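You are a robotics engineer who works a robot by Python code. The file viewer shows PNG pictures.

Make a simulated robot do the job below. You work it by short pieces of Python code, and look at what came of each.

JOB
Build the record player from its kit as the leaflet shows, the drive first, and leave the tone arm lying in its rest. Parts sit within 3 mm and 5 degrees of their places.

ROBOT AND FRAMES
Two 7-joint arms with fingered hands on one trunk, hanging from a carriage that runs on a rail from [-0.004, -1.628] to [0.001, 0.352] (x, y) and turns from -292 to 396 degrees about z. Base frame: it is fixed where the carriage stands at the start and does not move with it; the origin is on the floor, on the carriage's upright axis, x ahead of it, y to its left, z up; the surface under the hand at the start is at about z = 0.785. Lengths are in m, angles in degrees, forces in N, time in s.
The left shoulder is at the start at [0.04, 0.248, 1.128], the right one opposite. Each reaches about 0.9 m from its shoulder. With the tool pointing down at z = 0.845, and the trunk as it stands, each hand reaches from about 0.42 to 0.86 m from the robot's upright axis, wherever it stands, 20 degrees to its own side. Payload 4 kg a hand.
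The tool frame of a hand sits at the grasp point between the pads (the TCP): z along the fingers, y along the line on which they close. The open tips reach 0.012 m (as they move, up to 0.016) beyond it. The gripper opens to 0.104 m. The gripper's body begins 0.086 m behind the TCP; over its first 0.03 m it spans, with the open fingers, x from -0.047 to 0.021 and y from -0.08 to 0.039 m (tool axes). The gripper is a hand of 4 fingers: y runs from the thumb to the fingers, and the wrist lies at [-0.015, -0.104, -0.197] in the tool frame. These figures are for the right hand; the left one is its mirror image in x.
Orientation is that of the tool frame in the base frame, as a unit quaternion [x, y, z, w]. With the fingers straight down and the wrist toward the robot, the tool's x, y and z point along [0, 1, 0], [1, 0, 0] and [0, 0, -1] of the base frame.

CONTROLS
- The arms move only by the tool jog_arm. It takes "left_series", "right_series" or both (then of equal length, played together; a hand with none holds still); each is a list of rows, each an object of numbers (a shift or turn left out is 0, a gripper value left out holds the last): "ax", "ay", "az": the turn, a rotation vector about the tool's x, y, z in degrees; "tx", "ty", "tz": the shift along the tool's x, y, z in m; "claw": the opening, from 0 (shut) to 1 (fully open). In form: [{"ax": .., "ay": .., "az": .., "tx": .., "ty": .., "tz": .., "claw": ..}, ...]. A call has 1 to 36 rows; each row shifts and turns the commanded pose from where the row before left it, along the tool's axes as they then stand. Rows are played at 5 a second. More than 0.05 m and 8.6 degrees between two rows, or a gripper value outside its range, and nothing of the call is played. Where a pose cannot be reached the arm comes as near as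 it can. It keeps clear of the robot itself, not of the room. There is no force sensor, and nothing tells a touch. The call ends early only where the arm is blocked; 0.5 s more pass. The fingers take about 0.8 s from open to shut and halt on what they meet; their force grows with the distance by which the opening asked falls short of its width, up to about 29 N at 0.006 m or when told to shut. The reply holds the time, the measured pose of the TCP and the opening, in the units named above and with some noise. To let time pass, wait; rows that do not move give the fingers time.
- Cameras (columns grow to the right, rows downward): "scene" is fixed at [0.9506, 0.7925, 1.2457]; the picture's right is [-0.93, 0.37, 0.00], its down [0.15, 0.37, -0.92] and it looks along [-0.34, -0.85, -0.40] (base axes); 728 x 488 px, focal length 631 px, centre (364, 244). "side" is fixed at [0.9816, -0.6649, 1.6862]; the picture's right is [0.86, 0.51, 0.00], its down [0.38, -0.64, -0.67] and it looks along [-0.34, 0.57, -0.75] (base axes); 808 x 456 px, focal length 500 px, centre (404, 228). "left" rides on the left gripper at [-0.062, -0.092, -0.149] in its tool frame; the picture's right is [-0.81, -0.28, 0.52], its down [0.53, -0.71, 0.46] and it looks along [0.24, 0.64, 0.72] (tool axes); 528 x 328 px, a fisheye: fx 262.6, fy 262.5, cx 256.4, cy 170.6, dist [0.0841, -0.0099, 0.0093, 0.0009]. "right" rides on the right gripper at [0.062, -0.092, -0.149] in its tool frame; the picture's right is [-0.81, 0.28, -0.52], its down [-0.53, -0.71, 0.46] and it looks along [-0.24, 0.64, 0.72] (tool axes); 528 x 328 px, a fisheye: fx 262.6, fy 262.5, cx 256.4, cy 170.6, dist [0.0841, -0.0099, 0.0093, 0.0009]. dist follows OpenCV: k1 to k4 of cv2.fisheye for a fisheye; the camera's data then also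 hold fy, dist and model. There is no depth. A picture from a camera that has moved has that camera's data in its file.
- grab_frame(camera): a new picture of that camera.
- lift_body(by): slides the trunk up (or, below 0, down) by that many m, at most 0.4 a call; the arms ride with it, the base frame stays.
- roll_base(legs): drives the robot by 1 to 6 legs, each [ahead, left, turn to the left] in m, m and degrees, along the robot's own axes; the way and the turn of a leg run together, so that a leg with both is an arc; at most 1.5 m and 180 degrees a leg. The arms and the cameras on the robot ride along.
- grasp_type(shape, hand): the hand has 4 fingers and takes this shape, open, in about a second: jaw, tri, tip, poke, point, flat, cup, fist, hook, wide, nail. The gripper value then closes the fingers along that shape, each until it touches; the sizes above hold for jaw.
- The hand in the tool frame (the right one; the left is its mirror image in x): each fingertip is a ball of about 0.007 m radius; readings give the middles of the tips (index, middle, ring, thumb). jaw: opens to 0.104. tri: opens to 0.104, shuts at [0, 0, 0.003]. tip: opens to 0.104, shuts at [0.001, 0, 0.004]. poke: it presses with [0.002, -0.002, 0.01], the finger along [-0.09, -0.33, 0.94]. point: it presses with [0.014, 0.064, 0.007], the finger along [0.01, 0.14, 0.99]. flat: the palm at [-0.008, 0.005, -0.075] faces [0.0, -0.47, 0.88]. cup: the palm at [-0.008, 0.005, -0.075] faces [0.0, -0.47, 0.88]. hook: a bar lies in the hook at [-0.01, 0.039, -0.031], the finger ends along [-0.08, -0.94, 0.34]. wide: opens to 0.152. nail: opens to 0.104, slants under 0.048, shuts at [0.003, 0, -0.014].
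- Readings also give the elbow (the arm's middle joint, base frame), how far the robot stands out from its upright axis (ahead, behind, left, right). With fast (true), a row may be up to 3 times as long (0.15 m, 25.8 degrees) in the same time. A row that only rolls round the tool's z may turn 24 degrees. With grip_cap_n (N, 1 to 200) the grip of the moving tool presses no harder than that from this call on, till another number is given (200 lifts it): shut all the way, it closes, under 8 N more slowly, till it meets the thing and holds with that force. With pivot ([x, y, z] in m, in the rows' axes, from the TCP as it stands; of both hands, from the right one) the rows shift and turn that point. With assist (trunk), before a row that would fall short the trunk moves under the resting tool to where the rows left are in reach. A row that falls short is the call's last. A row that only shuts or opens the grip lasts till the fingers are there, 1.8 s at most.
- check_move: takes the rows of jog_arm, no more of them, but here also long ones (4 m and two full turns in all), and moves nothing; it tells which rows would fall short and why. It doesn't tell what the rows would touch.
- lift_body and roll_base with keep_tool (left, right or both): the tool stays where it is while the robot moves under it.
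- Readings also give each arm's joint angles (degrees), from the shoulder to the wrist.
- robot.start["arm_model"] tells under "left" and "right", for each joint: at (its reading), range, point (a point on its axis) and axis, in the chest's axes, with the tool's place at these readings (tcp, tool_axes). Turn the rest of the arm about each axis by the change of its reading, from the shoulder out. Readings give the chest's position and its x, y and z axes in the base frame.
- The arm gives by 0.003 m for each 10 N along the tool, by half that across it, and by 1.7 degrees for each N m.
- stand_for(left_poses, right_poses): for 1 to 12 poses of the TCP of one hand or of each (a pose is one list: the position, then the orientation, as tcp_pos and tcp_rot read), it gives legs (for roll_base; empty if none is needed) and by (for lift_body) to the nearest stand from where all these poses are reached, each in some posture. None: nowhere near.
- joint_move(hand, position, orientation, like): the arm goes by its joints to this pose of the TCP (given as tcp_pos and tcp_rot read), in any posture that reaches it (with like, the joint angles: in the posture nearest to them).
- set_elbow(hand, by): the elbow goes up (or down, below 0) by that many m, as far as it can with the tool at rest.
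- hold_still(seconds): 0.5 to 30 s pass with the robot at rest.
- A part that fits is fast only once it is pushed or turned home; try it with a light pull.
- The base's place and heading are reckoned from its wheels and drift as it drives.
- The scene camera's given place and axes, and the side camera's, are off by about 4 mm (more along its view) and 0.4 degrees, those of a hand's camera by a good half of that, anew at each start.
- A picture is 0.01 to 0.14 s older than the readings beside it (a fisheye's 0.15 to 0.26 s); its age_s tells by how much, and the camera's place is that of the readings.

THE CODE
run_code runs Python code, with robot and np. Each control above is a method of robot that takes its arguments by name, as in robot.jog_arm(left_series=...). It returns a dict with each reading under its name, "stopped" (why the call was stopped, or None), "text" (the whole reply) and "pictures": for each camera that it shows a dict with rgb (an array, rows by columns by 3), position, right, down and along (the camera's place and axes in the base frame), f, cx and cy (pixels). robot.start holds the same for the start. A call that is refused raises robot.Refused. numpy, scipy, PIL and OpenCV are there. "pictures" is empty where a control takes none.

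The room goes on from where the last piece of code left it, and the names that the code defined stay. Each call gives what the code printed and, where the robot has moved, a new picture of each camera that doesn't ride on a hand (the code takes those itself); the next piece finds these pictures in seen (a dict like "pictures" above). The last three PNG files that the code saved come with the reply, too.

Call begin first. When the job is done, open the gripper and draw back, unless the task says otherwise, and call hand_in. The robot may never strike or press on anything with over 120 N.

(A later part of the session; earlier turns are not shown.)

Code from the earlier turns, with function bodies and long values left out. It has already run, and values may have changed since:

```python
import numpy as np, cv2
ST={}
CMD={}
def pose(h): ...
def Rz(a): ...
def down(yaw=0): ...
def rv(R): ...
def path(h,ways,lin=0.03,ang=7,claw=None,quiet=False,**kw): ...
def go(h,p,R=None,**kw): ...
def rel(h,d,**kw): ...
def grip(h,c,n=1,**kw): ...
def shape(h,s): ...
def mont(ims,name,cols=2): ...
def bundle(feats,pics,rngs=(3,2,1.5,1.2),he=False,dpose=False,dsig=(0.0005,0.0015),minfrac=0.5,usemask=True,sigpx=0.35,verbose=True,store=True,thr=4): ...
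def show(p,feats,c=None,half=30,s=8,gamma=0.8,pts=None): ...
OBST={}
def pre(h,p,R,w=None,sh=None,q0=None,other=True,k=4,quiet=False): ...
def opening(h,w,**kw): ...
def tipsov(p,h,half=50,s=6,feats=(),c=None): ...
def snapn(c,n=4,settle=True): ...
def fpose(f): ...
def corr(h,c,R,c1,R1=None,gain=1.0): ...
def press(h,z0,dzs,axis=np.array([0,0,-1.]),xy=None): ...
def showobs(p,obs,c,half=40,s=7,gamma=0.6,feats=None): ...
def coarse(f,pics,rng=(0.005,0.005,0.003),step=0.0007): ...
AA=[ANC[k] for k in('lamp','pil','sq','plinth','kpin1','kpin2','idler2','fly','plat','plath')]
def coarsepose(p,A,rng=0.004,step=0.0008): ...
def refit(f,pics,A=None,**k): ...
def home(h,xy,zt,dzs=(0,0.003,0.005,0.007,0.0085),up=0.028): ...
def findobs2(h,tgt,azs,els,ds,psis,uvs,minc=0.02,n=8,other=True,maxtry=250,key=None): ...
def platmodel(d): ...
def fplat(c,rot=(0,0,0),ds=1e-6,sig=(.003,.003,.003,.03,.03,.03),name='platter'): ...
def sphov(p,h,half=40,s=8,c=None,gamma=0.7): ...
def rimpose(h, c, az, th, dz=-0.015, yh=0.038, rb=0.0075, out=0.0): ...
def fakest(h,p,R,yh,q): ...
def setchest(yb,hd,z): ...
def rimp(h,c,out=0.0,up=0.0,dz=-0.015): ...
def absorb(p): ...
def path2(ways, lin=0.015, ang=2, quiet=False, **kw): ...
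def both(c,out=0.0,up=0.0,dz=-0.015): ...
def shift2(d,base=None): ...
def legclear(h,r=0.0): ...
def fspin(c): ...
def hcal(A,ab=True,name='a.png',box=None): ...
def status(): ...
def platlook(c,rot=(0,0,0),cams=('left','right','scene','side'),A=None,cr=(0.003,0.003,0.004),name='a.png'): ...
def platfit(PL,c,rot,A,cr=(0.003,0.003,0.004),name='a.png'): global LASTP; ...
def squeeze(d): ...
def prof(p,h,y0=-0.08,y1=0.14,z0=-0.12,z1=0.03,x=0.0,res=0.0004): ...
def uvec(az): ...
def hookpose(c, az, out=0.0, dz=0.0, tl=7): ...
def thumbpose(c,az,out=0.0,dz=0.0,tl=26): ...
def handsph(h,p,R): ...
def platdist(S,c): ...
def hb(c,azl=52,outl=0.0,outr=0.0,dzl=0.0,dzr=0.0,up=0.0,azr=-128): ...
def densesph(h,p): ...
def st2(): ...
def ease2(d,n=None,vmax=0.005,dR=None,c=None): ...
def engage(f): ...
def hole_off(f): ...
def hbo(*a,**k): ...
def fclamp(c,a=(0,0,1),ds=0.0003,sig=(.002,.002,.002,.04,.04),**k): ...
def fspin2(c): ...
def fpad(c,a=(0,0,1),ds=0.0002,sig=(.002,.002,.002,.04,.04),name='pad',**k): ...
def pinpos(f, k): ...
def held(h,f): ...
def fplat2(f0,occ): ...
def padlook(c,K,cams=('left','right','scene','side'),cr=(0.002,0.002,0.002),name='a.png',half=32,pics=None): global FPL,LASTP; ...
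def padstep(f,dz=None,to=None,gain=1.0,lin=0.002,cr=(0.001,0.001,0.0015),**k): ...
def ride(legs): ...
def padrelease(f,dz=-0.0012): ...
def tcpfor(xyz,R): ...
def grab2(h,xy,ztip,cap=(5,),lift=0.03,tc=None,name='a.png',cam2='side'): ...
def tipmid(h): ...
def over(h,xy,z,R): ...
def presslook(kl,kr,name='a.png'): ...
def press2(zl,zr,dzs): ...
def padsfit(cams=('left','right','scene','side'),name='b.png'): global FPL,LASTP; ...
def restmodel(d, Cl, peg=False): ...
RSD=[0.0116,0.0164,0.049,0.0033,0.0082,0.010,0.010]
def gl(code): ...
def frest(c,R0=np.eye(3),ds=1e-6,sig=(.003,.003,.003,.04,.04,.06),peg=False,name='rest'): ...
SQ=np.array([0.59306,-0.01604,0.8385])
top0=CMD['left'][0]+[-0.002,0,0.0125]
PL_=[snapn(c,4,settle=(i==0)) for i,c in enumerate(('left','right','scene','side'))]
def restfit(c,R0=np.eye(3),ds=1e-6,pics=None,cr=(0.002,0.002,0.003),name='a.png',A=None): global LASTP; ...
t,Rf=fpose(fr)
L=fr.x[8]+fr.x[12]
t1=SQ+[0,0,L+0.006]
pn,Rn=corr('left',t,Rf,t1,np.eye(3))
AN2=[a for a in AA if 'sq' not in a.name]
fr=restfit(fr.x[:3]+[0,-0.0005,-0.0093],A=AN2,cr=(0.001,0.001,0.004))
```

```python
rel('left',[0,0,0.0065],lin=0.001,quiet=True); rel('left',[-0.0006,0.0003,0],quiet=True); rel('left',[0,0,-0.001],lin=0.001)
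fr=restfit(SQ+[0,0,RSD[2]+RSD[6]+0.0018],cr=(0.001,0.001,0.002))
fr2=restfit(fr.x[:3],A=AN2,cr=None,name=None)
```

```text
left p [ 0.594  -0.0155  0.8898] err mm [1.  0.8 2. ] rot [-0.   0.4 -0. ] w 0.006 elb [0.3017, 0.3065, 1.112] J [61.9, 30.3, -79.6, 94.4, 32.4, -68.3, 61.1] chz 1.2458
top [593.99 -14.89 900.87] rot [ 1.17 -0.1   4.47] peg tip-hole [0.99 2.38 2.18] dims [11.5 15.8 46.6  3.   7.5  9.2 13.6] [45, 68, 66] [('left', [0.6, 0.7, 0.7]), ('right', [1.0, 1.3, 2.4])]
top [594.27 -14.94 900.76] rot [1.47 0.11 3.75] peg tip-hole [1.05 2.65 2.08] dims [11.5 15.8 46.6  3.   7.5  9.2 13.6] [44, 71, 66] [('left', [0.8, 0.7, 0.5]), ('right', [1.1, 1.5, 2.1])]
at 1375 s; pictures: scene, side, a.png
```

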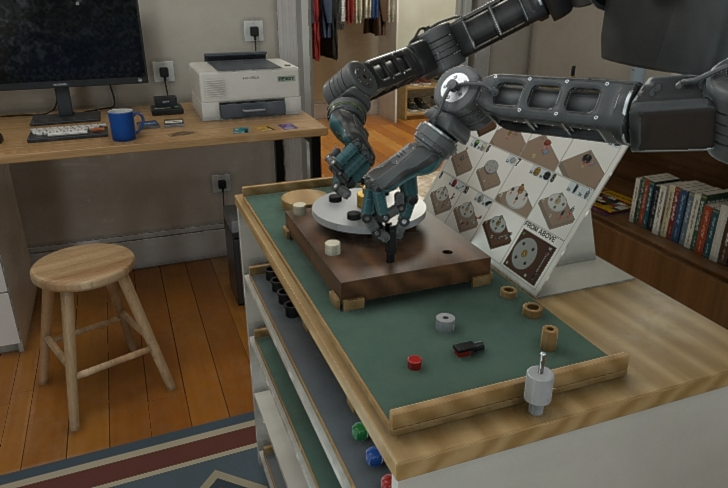

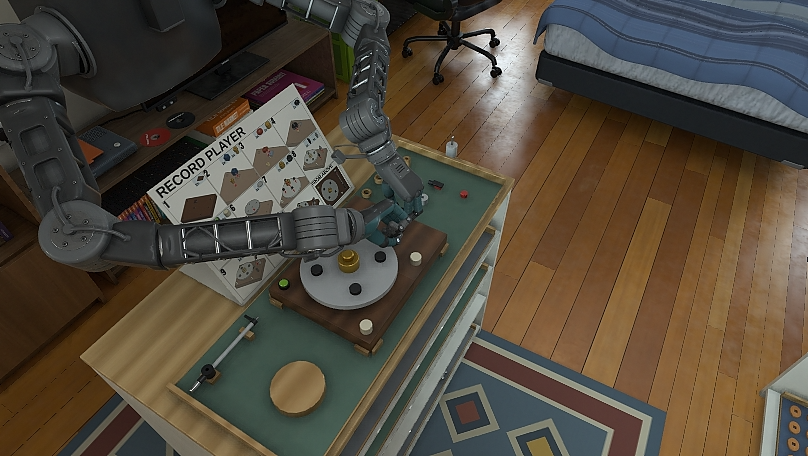

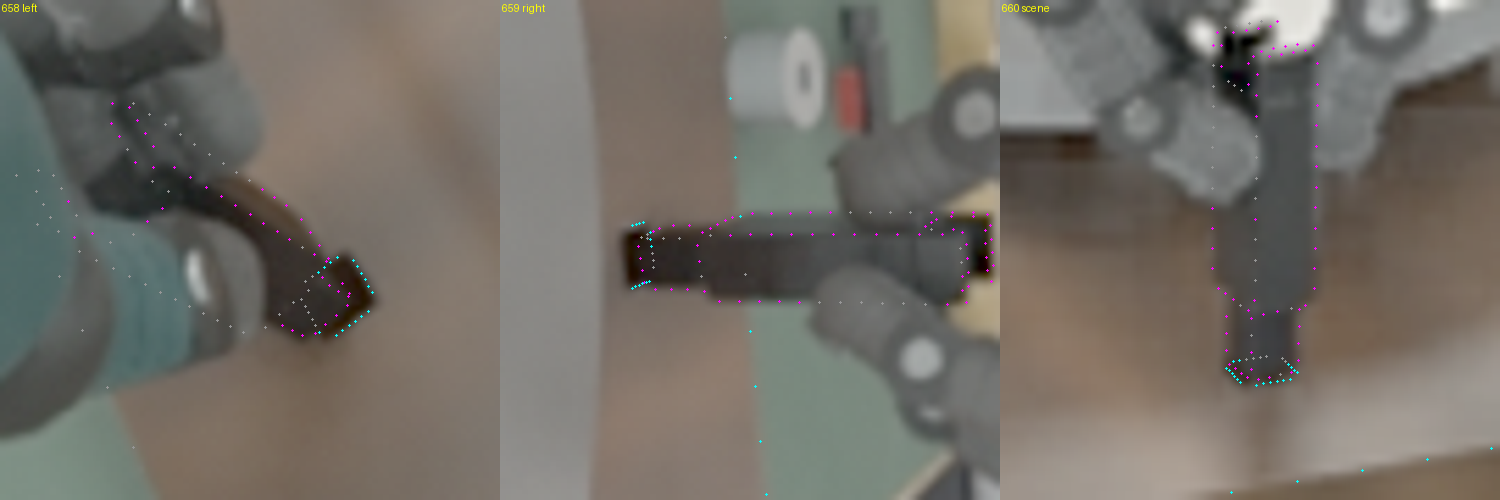

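```python
rel('left',[0,0,0.009],lin=0.002,quiet=True); rel('left',[0,0,-0.002],lin=0.001)
t,Rf=fpose(fr)
fr=restfit(t+[0,0,0.007],Rf,cr=(0.0015,0.0025,0.002),name=None)
t,Rf=fpose(fr)
fr=restfit(t,Rf,cr=None); print(ST['left_fingertips'],ST['left_width'])
```

```text
left p [ 0.5953 -0.0157  0.8953] err mm [2.3 0.6 0.5] rot [-0.1  0.2 -0. ] w 0.006 elb [0.3047, 0.3061, 1.1138] J [62.3, 30.5, -79.1, 95.0, 32.9, -69.1, 60.9] chz 1.2458
top [593.48 -15.67 908.08] rot [ 2.57 -0.39  4.59] peg tip-hole [0.72 3.09 9.44] dims [11.5 15.8 46.6  3.   7.5  9.2 13.6] [45, 70, 66] [('left', [0.3, 0.9, 0.6]), ('right', [0.8, 1.0, 2.5])]
top [593.43 -15.88 907.95] rot [ 2.98 -0.39  4.23] peg tip-hole [0.67 3.3  9.33] dims [11.5 15.8 46.6  3.   7.5  9.2 13.6] [41, 70, 67] [('left', [0.3, 0.9, 0.6]), ('right', [0.8, 1.0, 2.5])]
[[-0.0083, 0.0066, 0.0041], [0.009, 0.0089, 0.0043], [0.0243, -0.0057, -0.0646], [0.0, -0.0129, 0.0035]] 0.006
at 1378 s; pictures: scene, side, a.png
```

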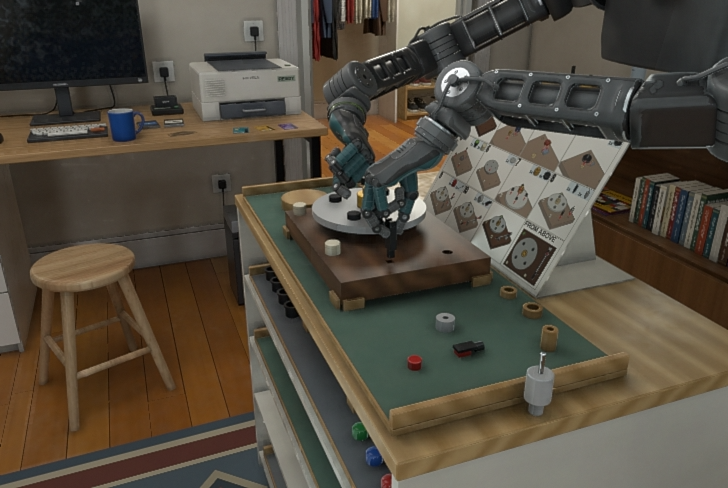

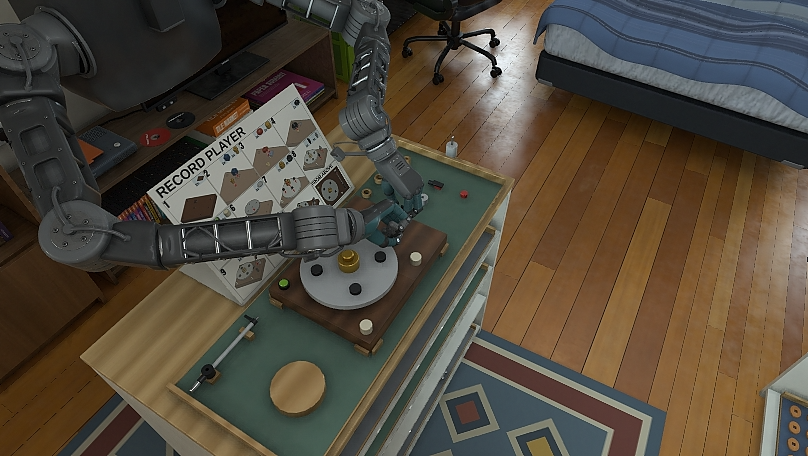

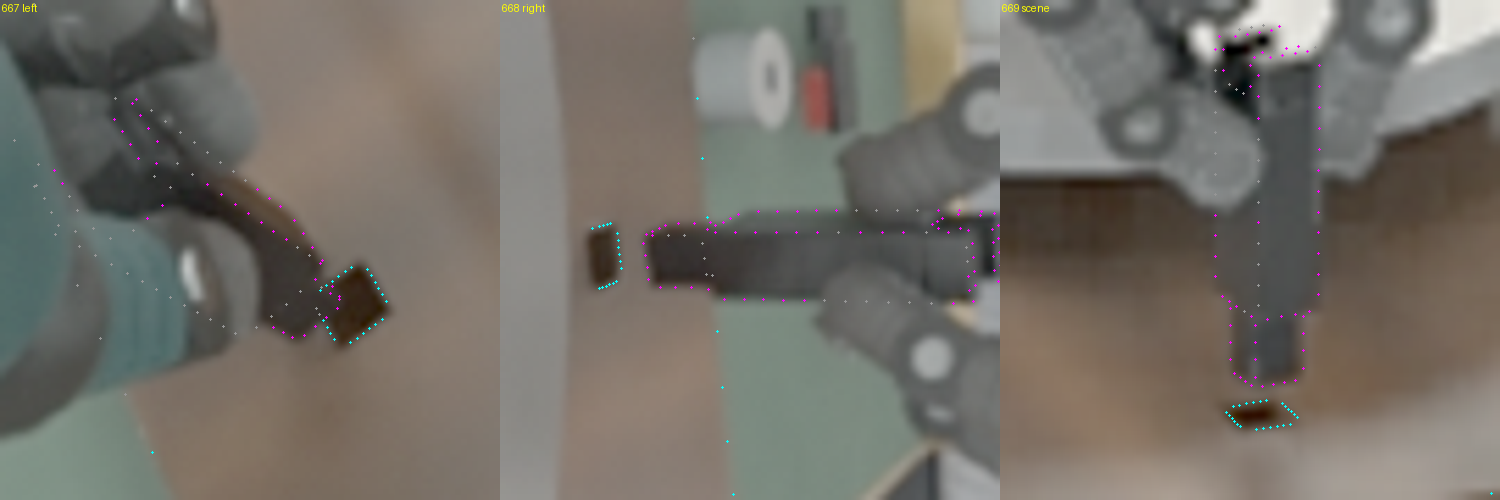

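```python
t,Rf=fpose(fr); L=RSD[2]+RSD[6]
t1=SQ+[0,0,L+0.007]
pn,Rn=corr('left',t,Rf,t1,np.eye(3))
go('left',pn,Rn,lin=0.002,ang=1.5,quiet=True); rel('left',[0,0,-0.002],lin=0.001)
fr=restfit(t1-[0,0,0.002],name=None)
t,Rf=fpose(fr); fr=restfit(t,Rf,cr=None); print(ST['left_fingertips'],ST['left_width'])
```

```text
left p [ 0.5939 -0.0169  0.8906] err mm [1.4 0.2 0. ] rot [-0.1  0.3 -0.1] w 0.006 elb [0.2978, 0.3213, 1.1164] J [62.0, 32.7, -79.4, 95.2, 36.1, -62.7, 57.3] chz 1.246
top [593.56 -15.59 903.36] rot [-0.26  0.74  1.01] peg tip-hole [-0.27  0.17  4.66] dims [11.5 15.8 46.6  3.   7.5  9.2 13.6] [40, 64, 56] [('left', [0.3, 1.2, 0.2]), ('right', [1.0, 1.3, 2.3])]
top [593.66 -15.36 903.44] rot [-0.57  0.93  1.19] peg tip-hole [-0.36  0.07  4.75] dims [11.5 15.8 46.6  3.   7.5  9.2 13.6] [41, 69, 57] [('left', [0.2, 1.2, 0.2]), ('right', [1.0, 1.2, 2.3])]
[[-0.0086, 0.0075, 0.0044], [0.0092, 0.0087, 0.0044], [0.0243, -0.0057, -0.0646], [-0.0002, -0.0122, 0.0038]] 0.0059
at 1382 s; pictures: scene, side, a.png
```

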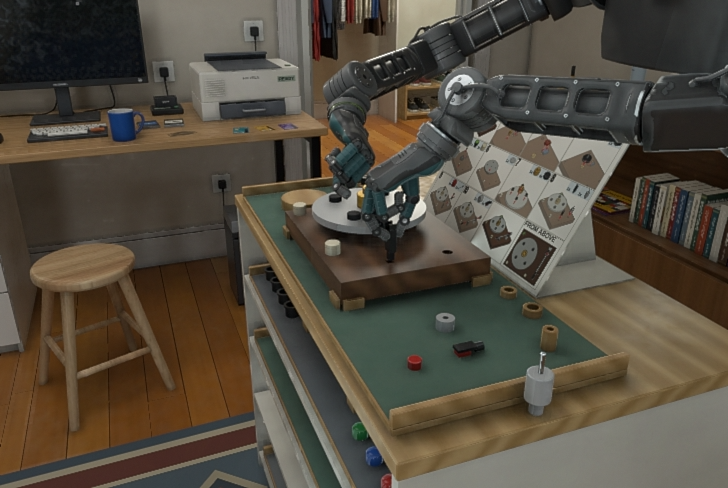

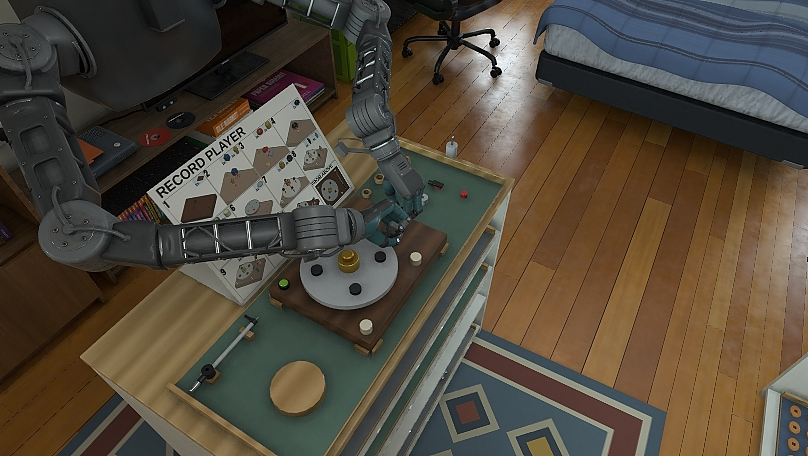

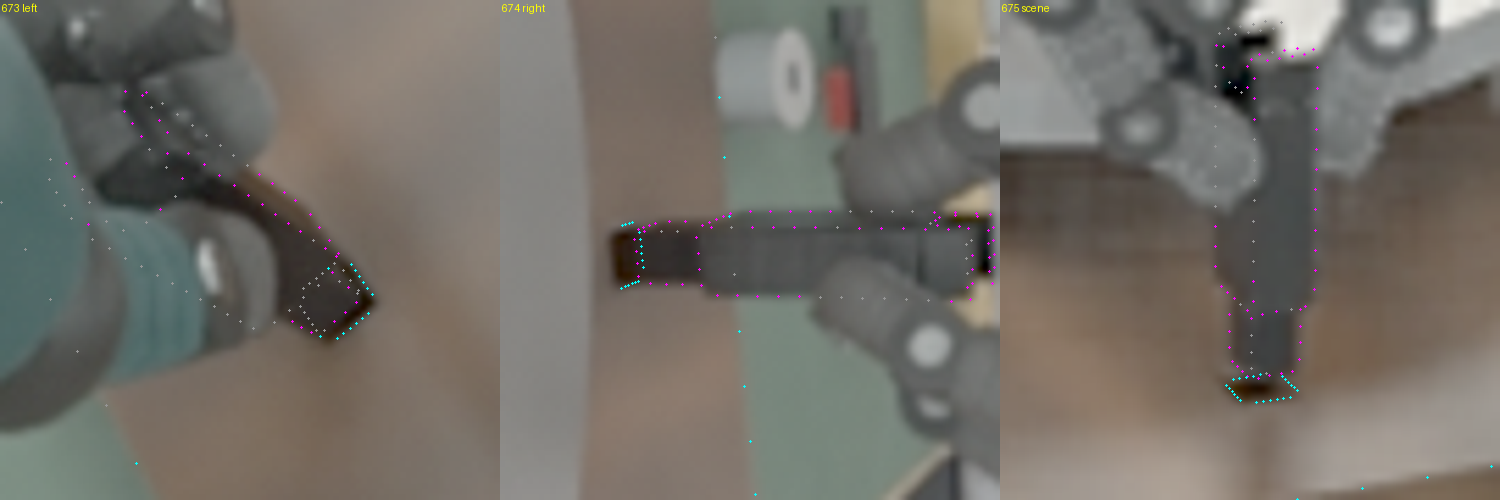

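```python
t,Rf=fpose(fr); b=fr.b
pn,Rn=corr('left',b,Rz(0.8),b+[0,0,-0.003],np.eye(3))
path('left',[(pn,Rn),(pn-[0,0,0.003],Rn,0.0007)],lin=0.001)
fr=restfit(t-[0,0,0.0055],A=AN2,cr=(0.001,0.001,0.002)); print(ST['left_fingertips'],ST['left_width'])
```

```text
left p [ 0.595  -0.0165  0.885 ] err mm [2.5 0.6 0.4] rot [-0.1  0.2  0.2] w 0.006 elb [0.2961, 0.318, 1.1137] J [61.6, 32.6, -79.5, 94.7, 35.9, -61.9, 56.8] chz 1.246
top [593.31 -16.21 898.6 ] rot [ 0.46 -0.08  0.45] peg tip-hole [ 0.33  0.32 -0.1 ] dims [11.5 15.8 46.6  3.   7.5  9.2 13.6] [43, 68, 55] [('left', [1.1, 1.4, 0.4]), ('right', [1.0, 1.3, 2.3])]
[[-0.0082, 0.0069, 0.0038], [0.0092, 0.0087, 0.0044], [0.0243, -0.0057, -0.0646], [-0.0002, -0.0122, 0.0038]] 0.0061
at 1384 s; pictures: scene, side, a.png
```

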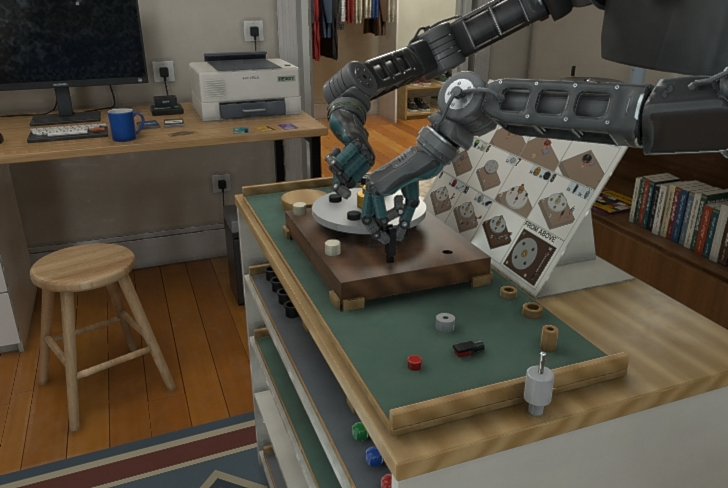

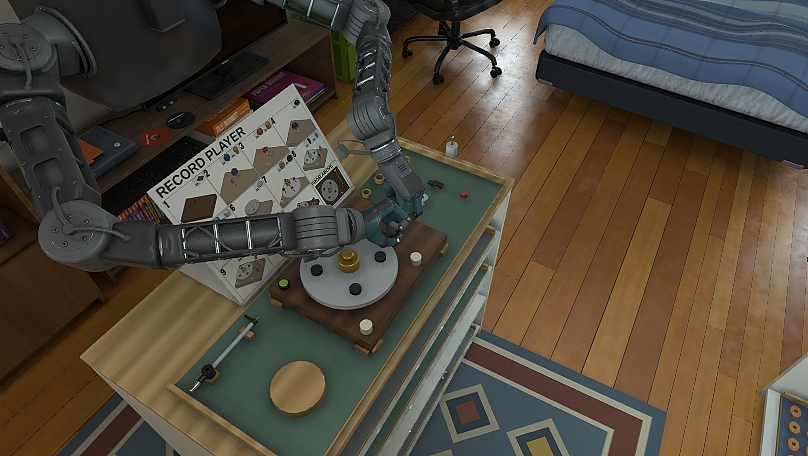

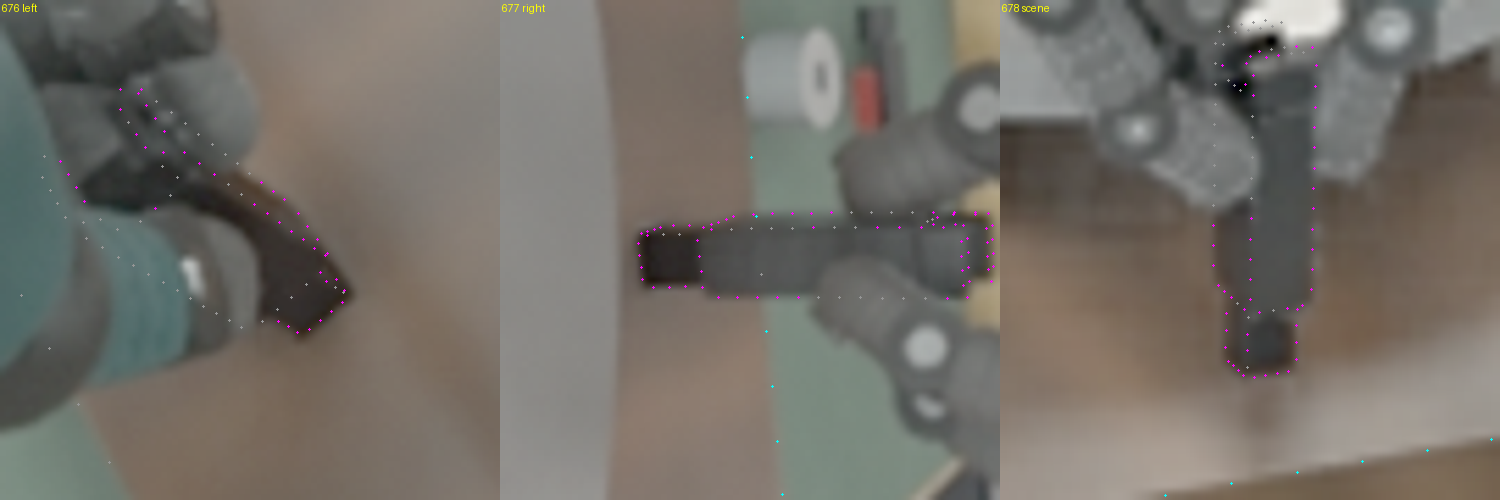

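```python
def restfit2(c,name='a.png',cr=(0.001,0.001,0.003)):
    global LASTP
    P=[snapn(cm,3,settle=(i==0)) for i,cm in enumerate(('left','right','scene'))]; LASTP=P
    f=frest(c,sig=(.003,.003,.003,.03,.03,.03))
    for p in P: coarsepose(p,AN2)
    bundle(AN2,P,rngs=(3,2,1.5),dpose=True,minfrac=0.1,thr=2.5,verbose=False)
    coarse(f,P,cr,0.0005)
    obs=bundle([f]+AN2,P,rngs=(2,1.5,1.2),dpose=True,minfrac=0.08,thr=2.5,verbose=False)
    t,R=fpose(f); print('top',np.round(t*1000,2),'rot',np.round(rv(R),2),'shoulder-hole',np.round((t-R[:,2]*RSD[2]-SQ)*1000,2),[(p['cam'],np.round(p['dpose'][:3]*1000,1).tolist()) for p in P[:2]])
    mont([showobs(p,obs,t-[0,0,0.03],45 if p['cam'] in('left','right') else 28,250/45 if p['cam'] in('left','right') else 250/28,gamma=0.5,feats=[f]) for p in P],name,3); return f
rel('left',[0,0,-0.003],lin=0.0007)
fr=restfit2(fr.x[:3]-[0,0,0.002])
```

```text
left p [ 0.5929 -0.0159  0.8831] err mm [0.4 1.2 1.5] rot [-0.1  0.2  0.2] w 0.0061 elb [0.2947, 0.3178, 1.1124] J [61.3, 32.5, -79.6, 94.5, 35.6, -61.6, 56.9] chz 1.246
top [593.11 -16.07 895.58] rot [ 0.37 -0.3   0.52] shoulder-hole [ 0.29  0.27 10.48] [('left', [0.7, 1.5, 0.3]), ('right', [0.9, 1.1, 2.4])]
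at 1386 s; pictures: scene, side, a.png
```

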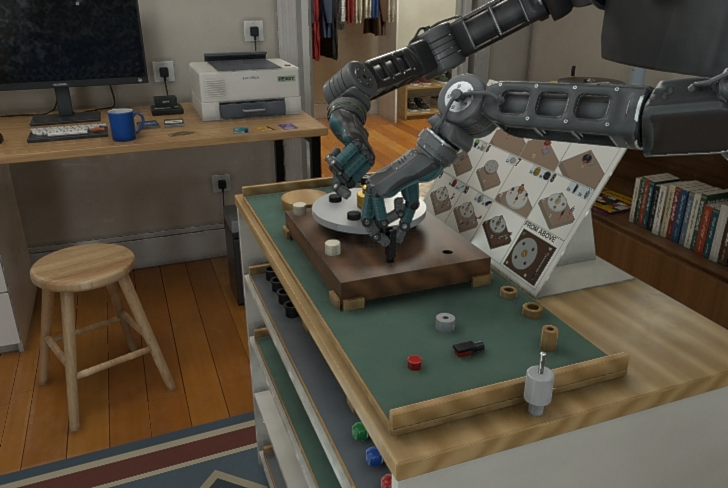

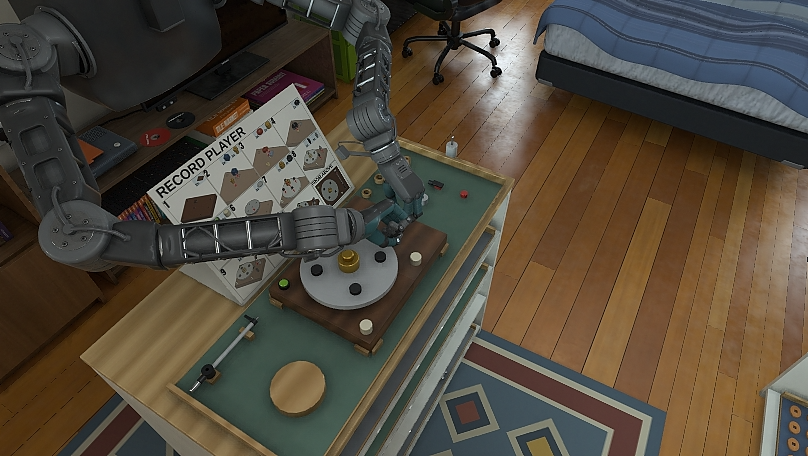

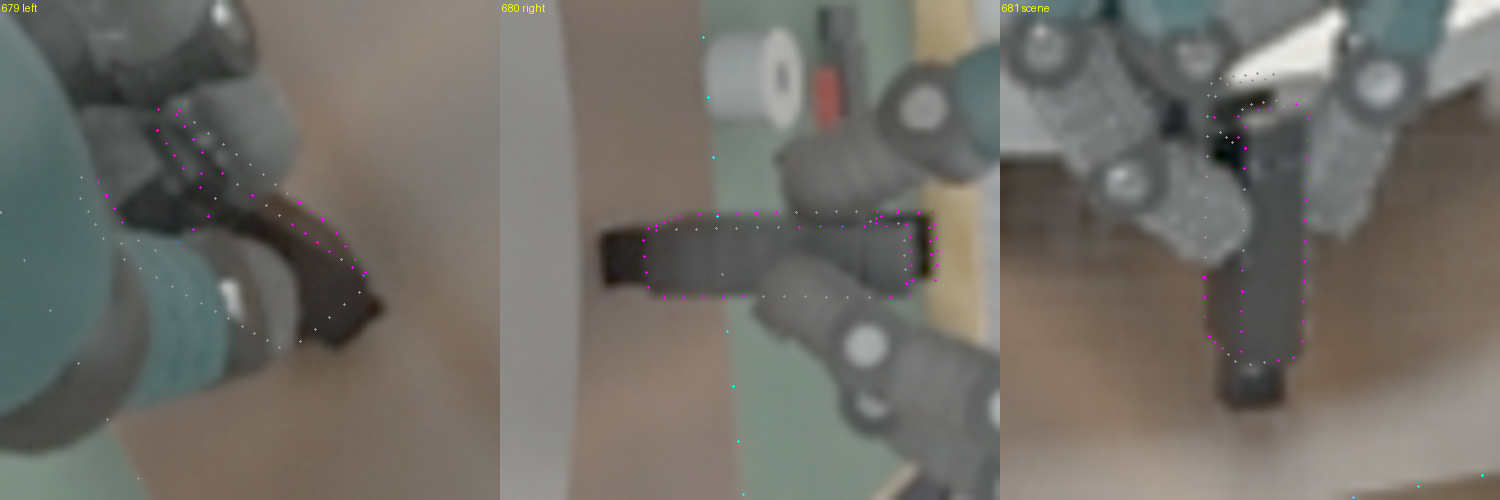

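```python
rel('left',[0,0,-0.005],lin=0.001); rel('left',[0,0,-0.0052],lin=0.001)
fr=restfit2(fr.x[:3]-[0,0,0.009]); print(ST['left_fingertips'],ST['left_width'])
```

```text
left p [ 0.5943 -0.0173  0.8783] err mm [ 1.8 -0.2  1.7] rot [-0.1  0.2  0.2] w 0.006 elb [0.2952, 0.3172, 1.1104] J [61.0, 32.4, -79.7, 94.1, 35.2, -61.3, 57.0] chz 1.246
left p [ 0.5943 -0.0185  0.8733] err mm [ 1.8 -1.4  1.9] rot [-0.1  0.1  0.2] w 0.0056 elb [0.2963, 0.3144, 1.1091] J [60.6, 32.1, -79.9, 93.5, 34.7, -60.7, 57.1] chz 1.246
top [593.73 -15.88 885.93] rot [-0.62  0.11 -0.15] shoulder-hole [ 0.58 -0.35  0.84] [('left', [1.2, 0.4, 1.3]), ('right', [0.8, 0.8, 2.7])]
[[-0.0094, 0.0074, 0.0044], [0.0092, 0.0087, 0.0044], [0.0243, -0.0057, -0.0646], [-0.0004, -0.0127, 0.0025]] 0.0056
at 1389 s; pictures: scene, side, a.png
```

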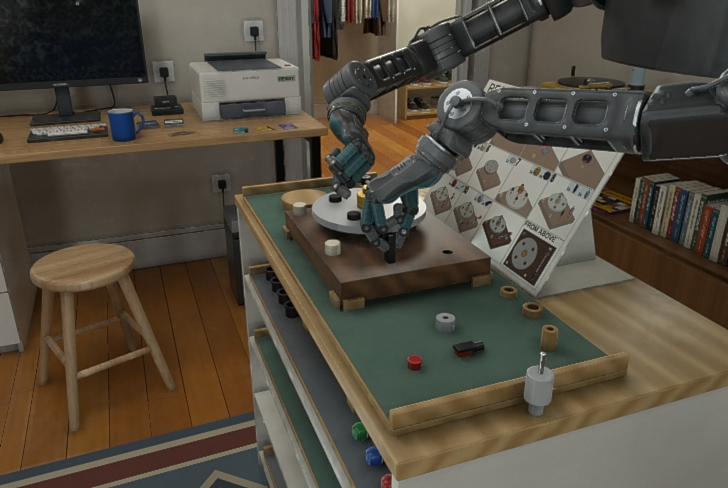

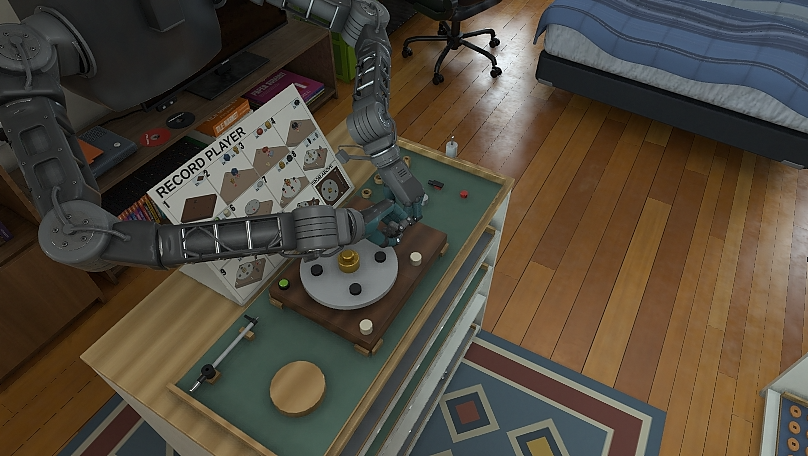

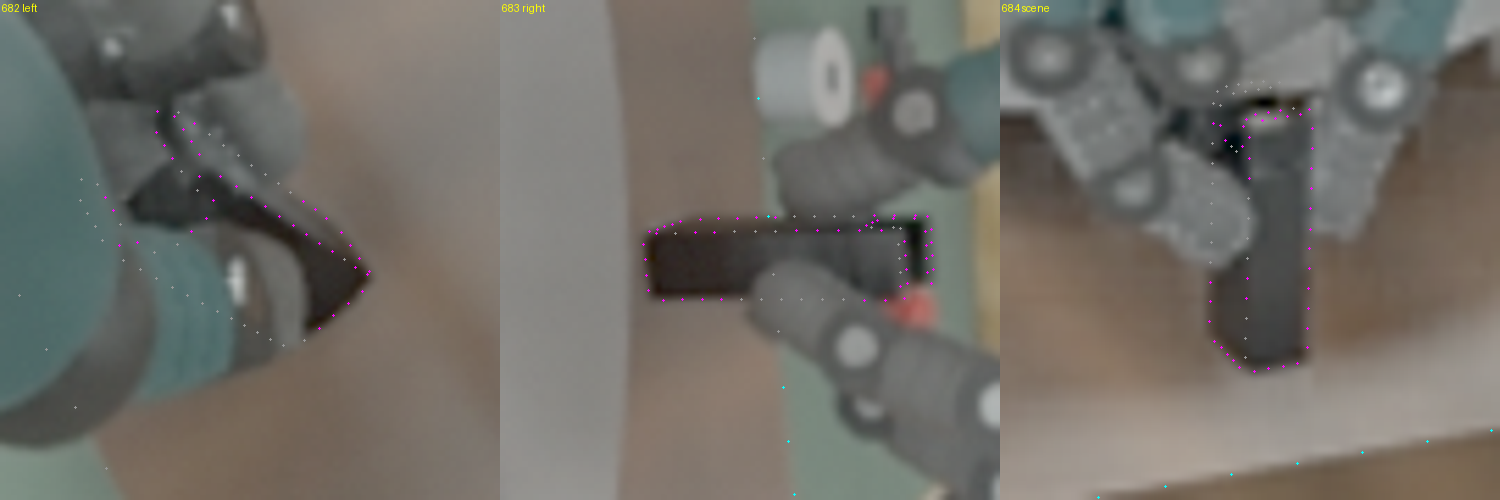

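```python
rel('left',[0,0,-0.0008],lin=0.001,quiet=True)
opening('left',0.014); opening('left',0.03)
rel('left',[0,0,0.06],lin=0.008,quiet=True)
OBST['rest']=(SQ[0],SQ[1],0.009,0.83,0.8855)
pre('left',CMD['left'][0],CMD['left'][1],w=0.1)
fr=restfit2(SQ+[0,0,0.047],name='b.png')
shape('left','tip'); grip('left',0.1,n=4); grip('left',0,n=3,grip_cap_n=8)
R=down(0); go('left',over('left',SQ[:2]-[0.001,0.0008],0.93,R),R,ang=4,quiet=True); go('left',over('left',SQ[:2]-[0.001,0.0008],0.902,R),R,lin=0.006)
P=[snapn(c,2,settle=(i==0)) for i,c in enumerate(('left','right','scene'))]
mont([tipsov(p,'left',40 if p['cam']!='scene' else 28,6 if p['cam']!='scene' else 8.5,feats=[fr],c=fr.x[:3]) for p in P],'a.png',3)
```

```text
left width 0.0146 tips [[-0.0092, 0.0141, 0.0036], [0.0087, 0.0148, 0.0047], [0.0247, -0.0067, -0.0557], [-0.0006, -0.0148, 0.0032]] None
left width 0.0296 tips [[-0.0086, 0.0217, 0.0044], [0.0089, 0.0221, 0.0041], [0.0251, -0.0074, -0.055], [-0.0006, -0.0232, 0.0034]] None
pre left [ 65.  34. -78.  98.  39. -66.  56.] err 0.0000 0.0 | other 23, rest 55, knobA 71, platter 75
top [593.42 -16.2  885.76] rot [-0.32 -0.41 -0.21] shoulder-hole [ 0.69 -0.42  0.67] [('left', [0.6, 0.6, -0.3]), ('right', [0.9, 1.3, 2.3])]
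left tip 0.0901 [[-0.0012, 0.059, 0.0032], [0.0094, -0.0037, -0.0435], [0.0251, -0.0074, -0.055], [0.0007, -0.0582, 0.0022]] None
left width 0.0103 tips [[-0.0018, 0.012, 0.0037], [0.0078, -0.0044, -0.047], [0.0251, -0.0074, -0.055], [0.0005, -0.0131, 0.0029]] None
left width 0.0 tips [[-0.0015, 0.006, 0.0042], [0.0083, -0.0037, -0.0517], [0.0253, -0.0071, -0.0602], [-0.0003, -0.004, 0.0041]] None
left p [ 0.5922 -0.0168  0.9016] err mm [ 1.1 -0.9 -0.4] rot [ 0.  -0.3  0. ] w 0.0 elb [0.3047, 0.3003, 1.1138] J [62.0, 29.2, -78.3, 95.4, 31.4, -74.2, 68.6] chz 1.248
at 1403 s; pictures: scene, side, b.png, a.png
```

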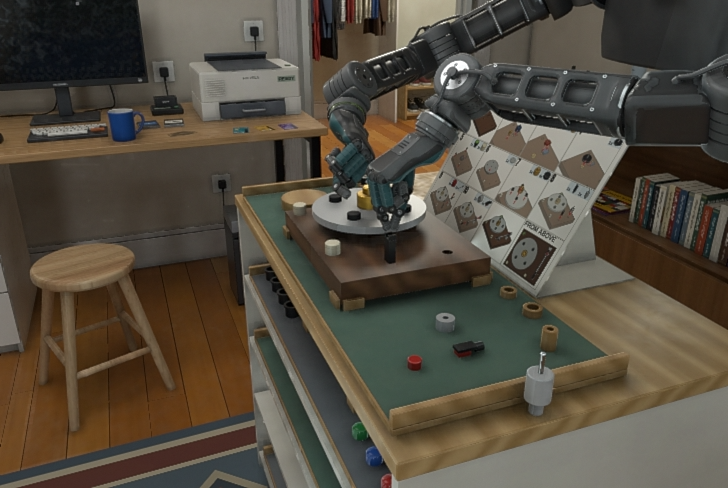

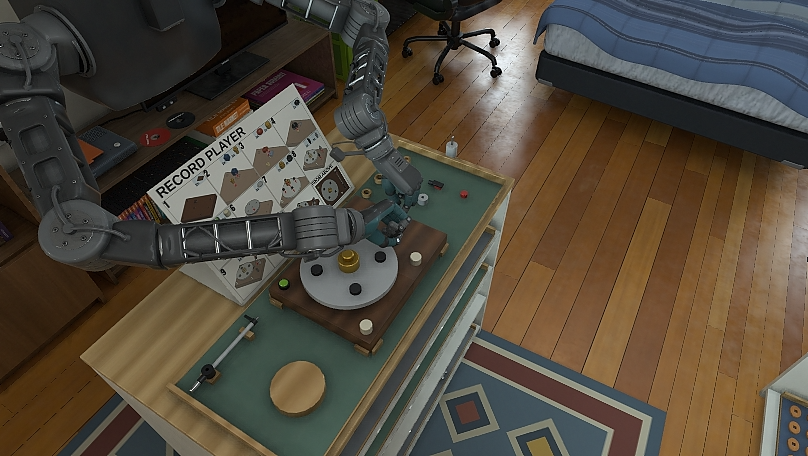

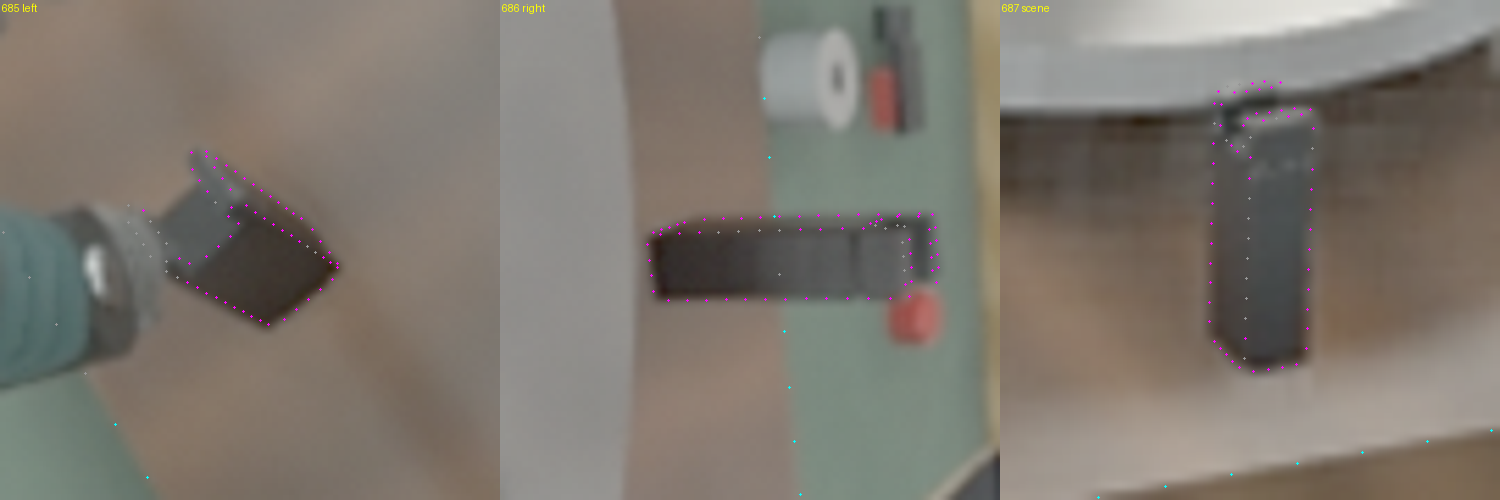

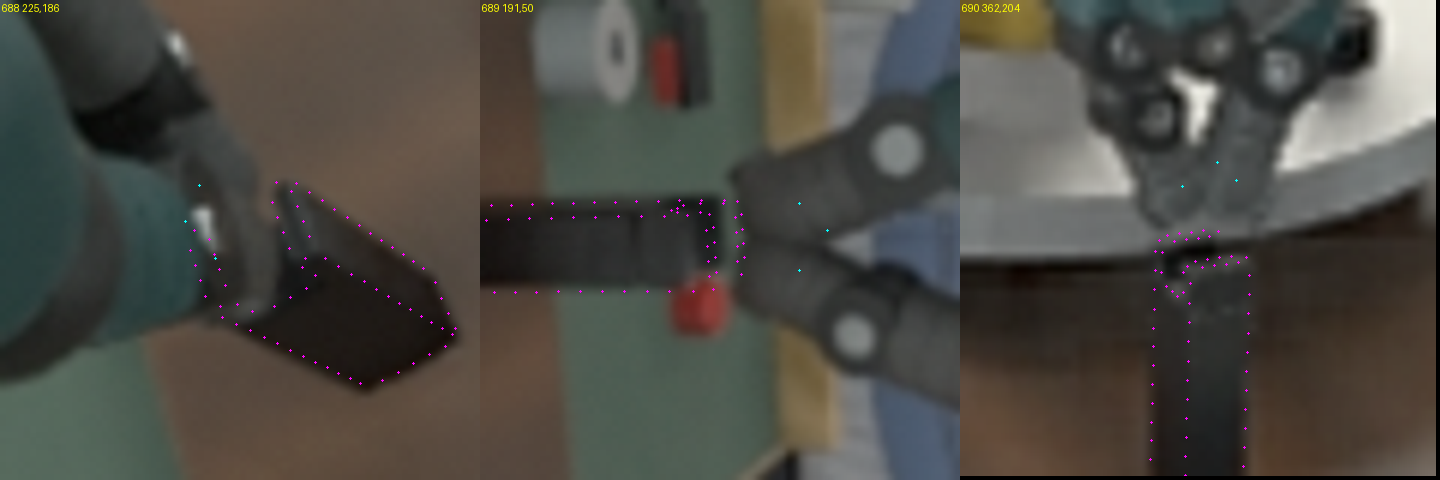

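```python
press('left',0.8965,(0,0.002,0.004,0.006,0.008,0.0095))
P=[snapn(c,2,settle=(i==0)) for i,c in enumerate(('left','right','scene'))]
mont([tipsov(p,'left',40 if p['cam']!='scene' else 28,6 if p['cam']!='scene' else 8.5,feats=[fr],c=fr.x[:3]) for p in P],'b.png',3)
go('left',np.r_[CMD['left'][0][:2],0.90],lin=0.003,quiet=True); go('left',np.r_[CMD['left'][0][:2],0.93],lin=0.01,quiet=True)
fr=restfit2(SQ+[0,0,0.047])
```

```text
dz 0.0 err [1.1 0.2 1.4] fk [-0.6 -0.6  0.6] rot [ 0.  -0.3  0. ] tips [[-1.5, 6.0, 4.2], [8.2, -2.0, -58.4], [-0.3, -4.0, 4.1]] w 0.0
dz 2.0 err [1.7 0.  0.4] fk [-0.2  0.1  0.9] rot [ 0.  -0.3  0. ] tips [[-1.5, 6.0, 4.2], [8.2, -2.0, -58.4], [-0.3, -4.0, 4.1]] w 0.0
dz 4.0 err [ 1.2 -0.7  1.9] fk [0.7 0.1 2. ] rot [ 0.  -0.3  0. ] tips [[-0.7, 5.1, 4.0], [8.2, -2.0, -58.4], [-0.3, -4.0, 4.1]] w 0.0
dz 6.0 err [ 1.1 -0.3  4.5] fk [1.2 0.5 3.9] rot [ 0.  -0.5  0.2] tips [[-2.5, 5.2, 4.2], [8.2, -2.0, -58.4], [-0.3, -4.0, 4.1]] w 0.0
dz 8.0 err [ 1.6 -0.4  6.2] fk [ 1.1 -0.1  5.5] rot [ 0.1 -0.6  0.2] tips [[-2.5, 5.2, 4.2], [8.2, -2.0, -58.4], [-0.4, -5.3, 3.5]] w 0.0
dz 9.5 err [ 1.7 -0.3  7.5] fk [ 1.6 -0.7  7.8] rot [ 0.1 -0.6  0.2] tips [[-2.5, 5.2, 4.2], [8.2, -2.0, -58.4], [-0.4, -5.3, 3.5]] w 0.0
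top [592.96 -16.63 885.89] rot [ 0.04 -0.58  0.51] shoulder-hole [ 0.37 -0.56  0.8 ] [('left', [0.7, 0.4, 0.5]), ('right', [0.9, 1.2, 2.5])]
at 1412 s; pictures: scene, side, b.png, a.png
```

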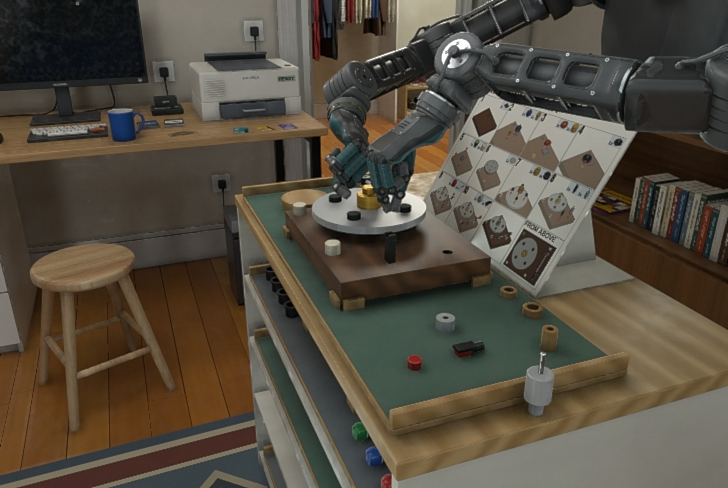

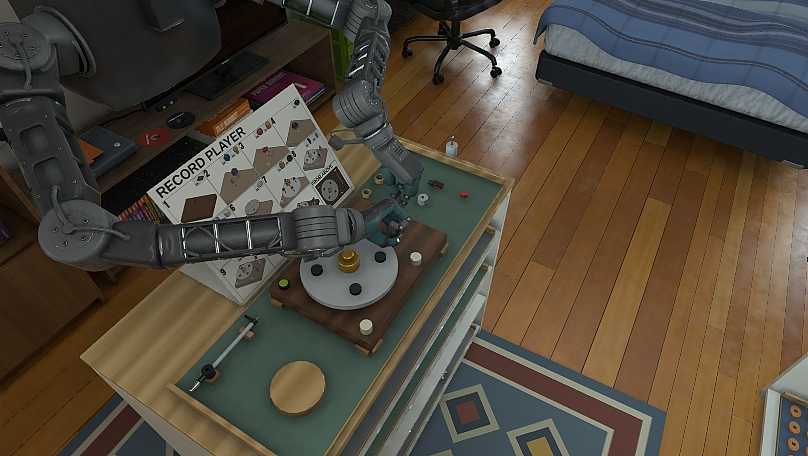

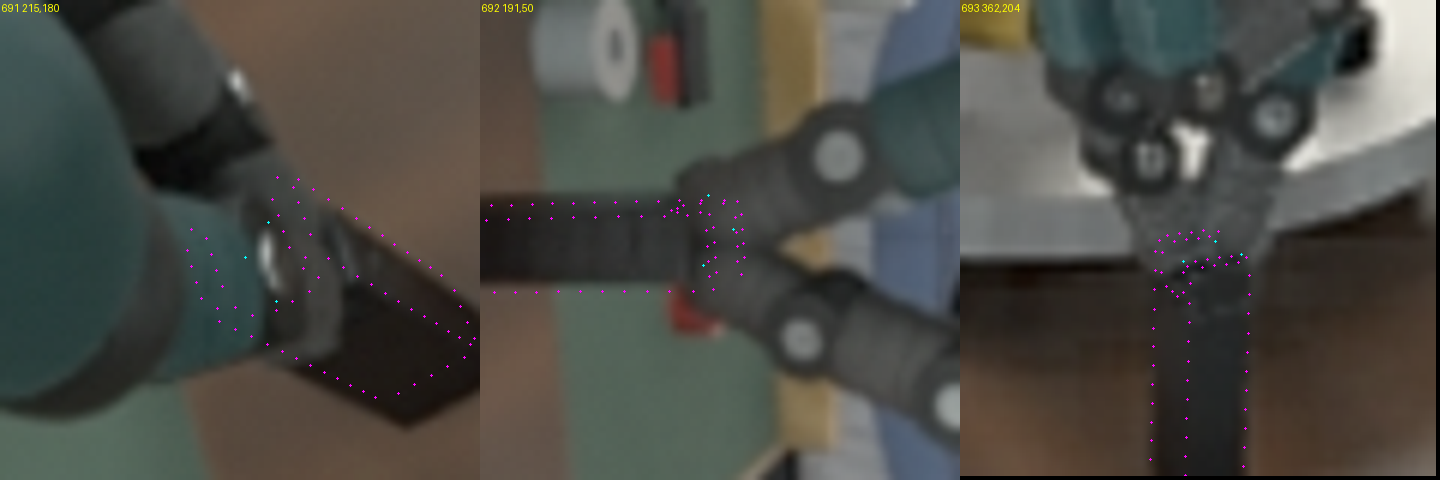

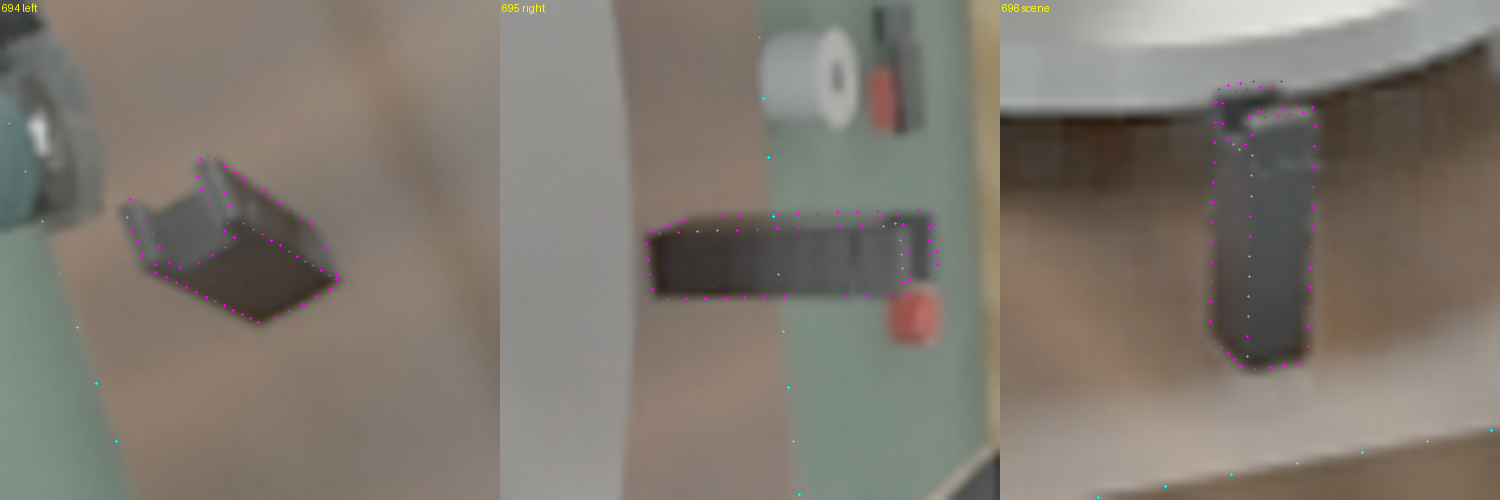

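```python
opening('left',0.03)
go('left',over('left',SQ[:2]-[0.0005,0.0005],0.872,R),lin=0.008,quiet=True)
grip('left',0,n=4,grip_cap_n=2.5)
z0=CMD['left'][0].copy(); IM=[]
for dz in (0,0.003,0.006):
    go('left',z0+[0,0,dz],lin=0.001,quiet=True); pr_=snapn('right',3); print(dz,np.round((pose('left')[0]-CMD['left'][0])*1000,1),ST['left_width'])
    IM.append(show(pr_,[fr],c=SQ+[0,0,0.025],half=40,s=6,gamma=0.5))
opening('left',0.014); opening('left',0.03)
go('left',z0+[0,0,0.06],lin=0.01,quiet=True)
mont(IM,'a.png',3)
```

```text
left width 0.0315 tips [[-0.0008, 0.0224, 0.0036], [0.0083, -0.0037, -0.0461], [0.0245, -0.0072, -0.0557], [-0.0002, -0.0232, 0.003]] None
left width 0.0056 tips [[-0.0005, 0.0104, 0.0053], [0.009, -0.0037, -0.0525], [0.0248, -0.0059, -0.0606], [-0.0005, -0.0124, 0.0029]] None
0 [ 0.8 -0.2  0.7] 0.0056
0.003 [-0.5  0.3 -1.6] 0.0051
0.006 [0.7 0.4 0.1] 0.005
left width 0.0147 tips [[0.0004, 0.0153, 0.0037], [0.009, -0.0041, -0.0471], [0.0249, -0.0067, -0.0546], [0.0004, -0.0149, 0.003]] None
left width 0.029 tips [[0.0, 0.0226, 0.0041], [0.009, -0.0041, -0.0471], [0.0249, -0.0067, -0.0546], [-0.0001, -0.0233, 0.0029]] None
at 1426 s; pictures: scene, side, a.png
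```

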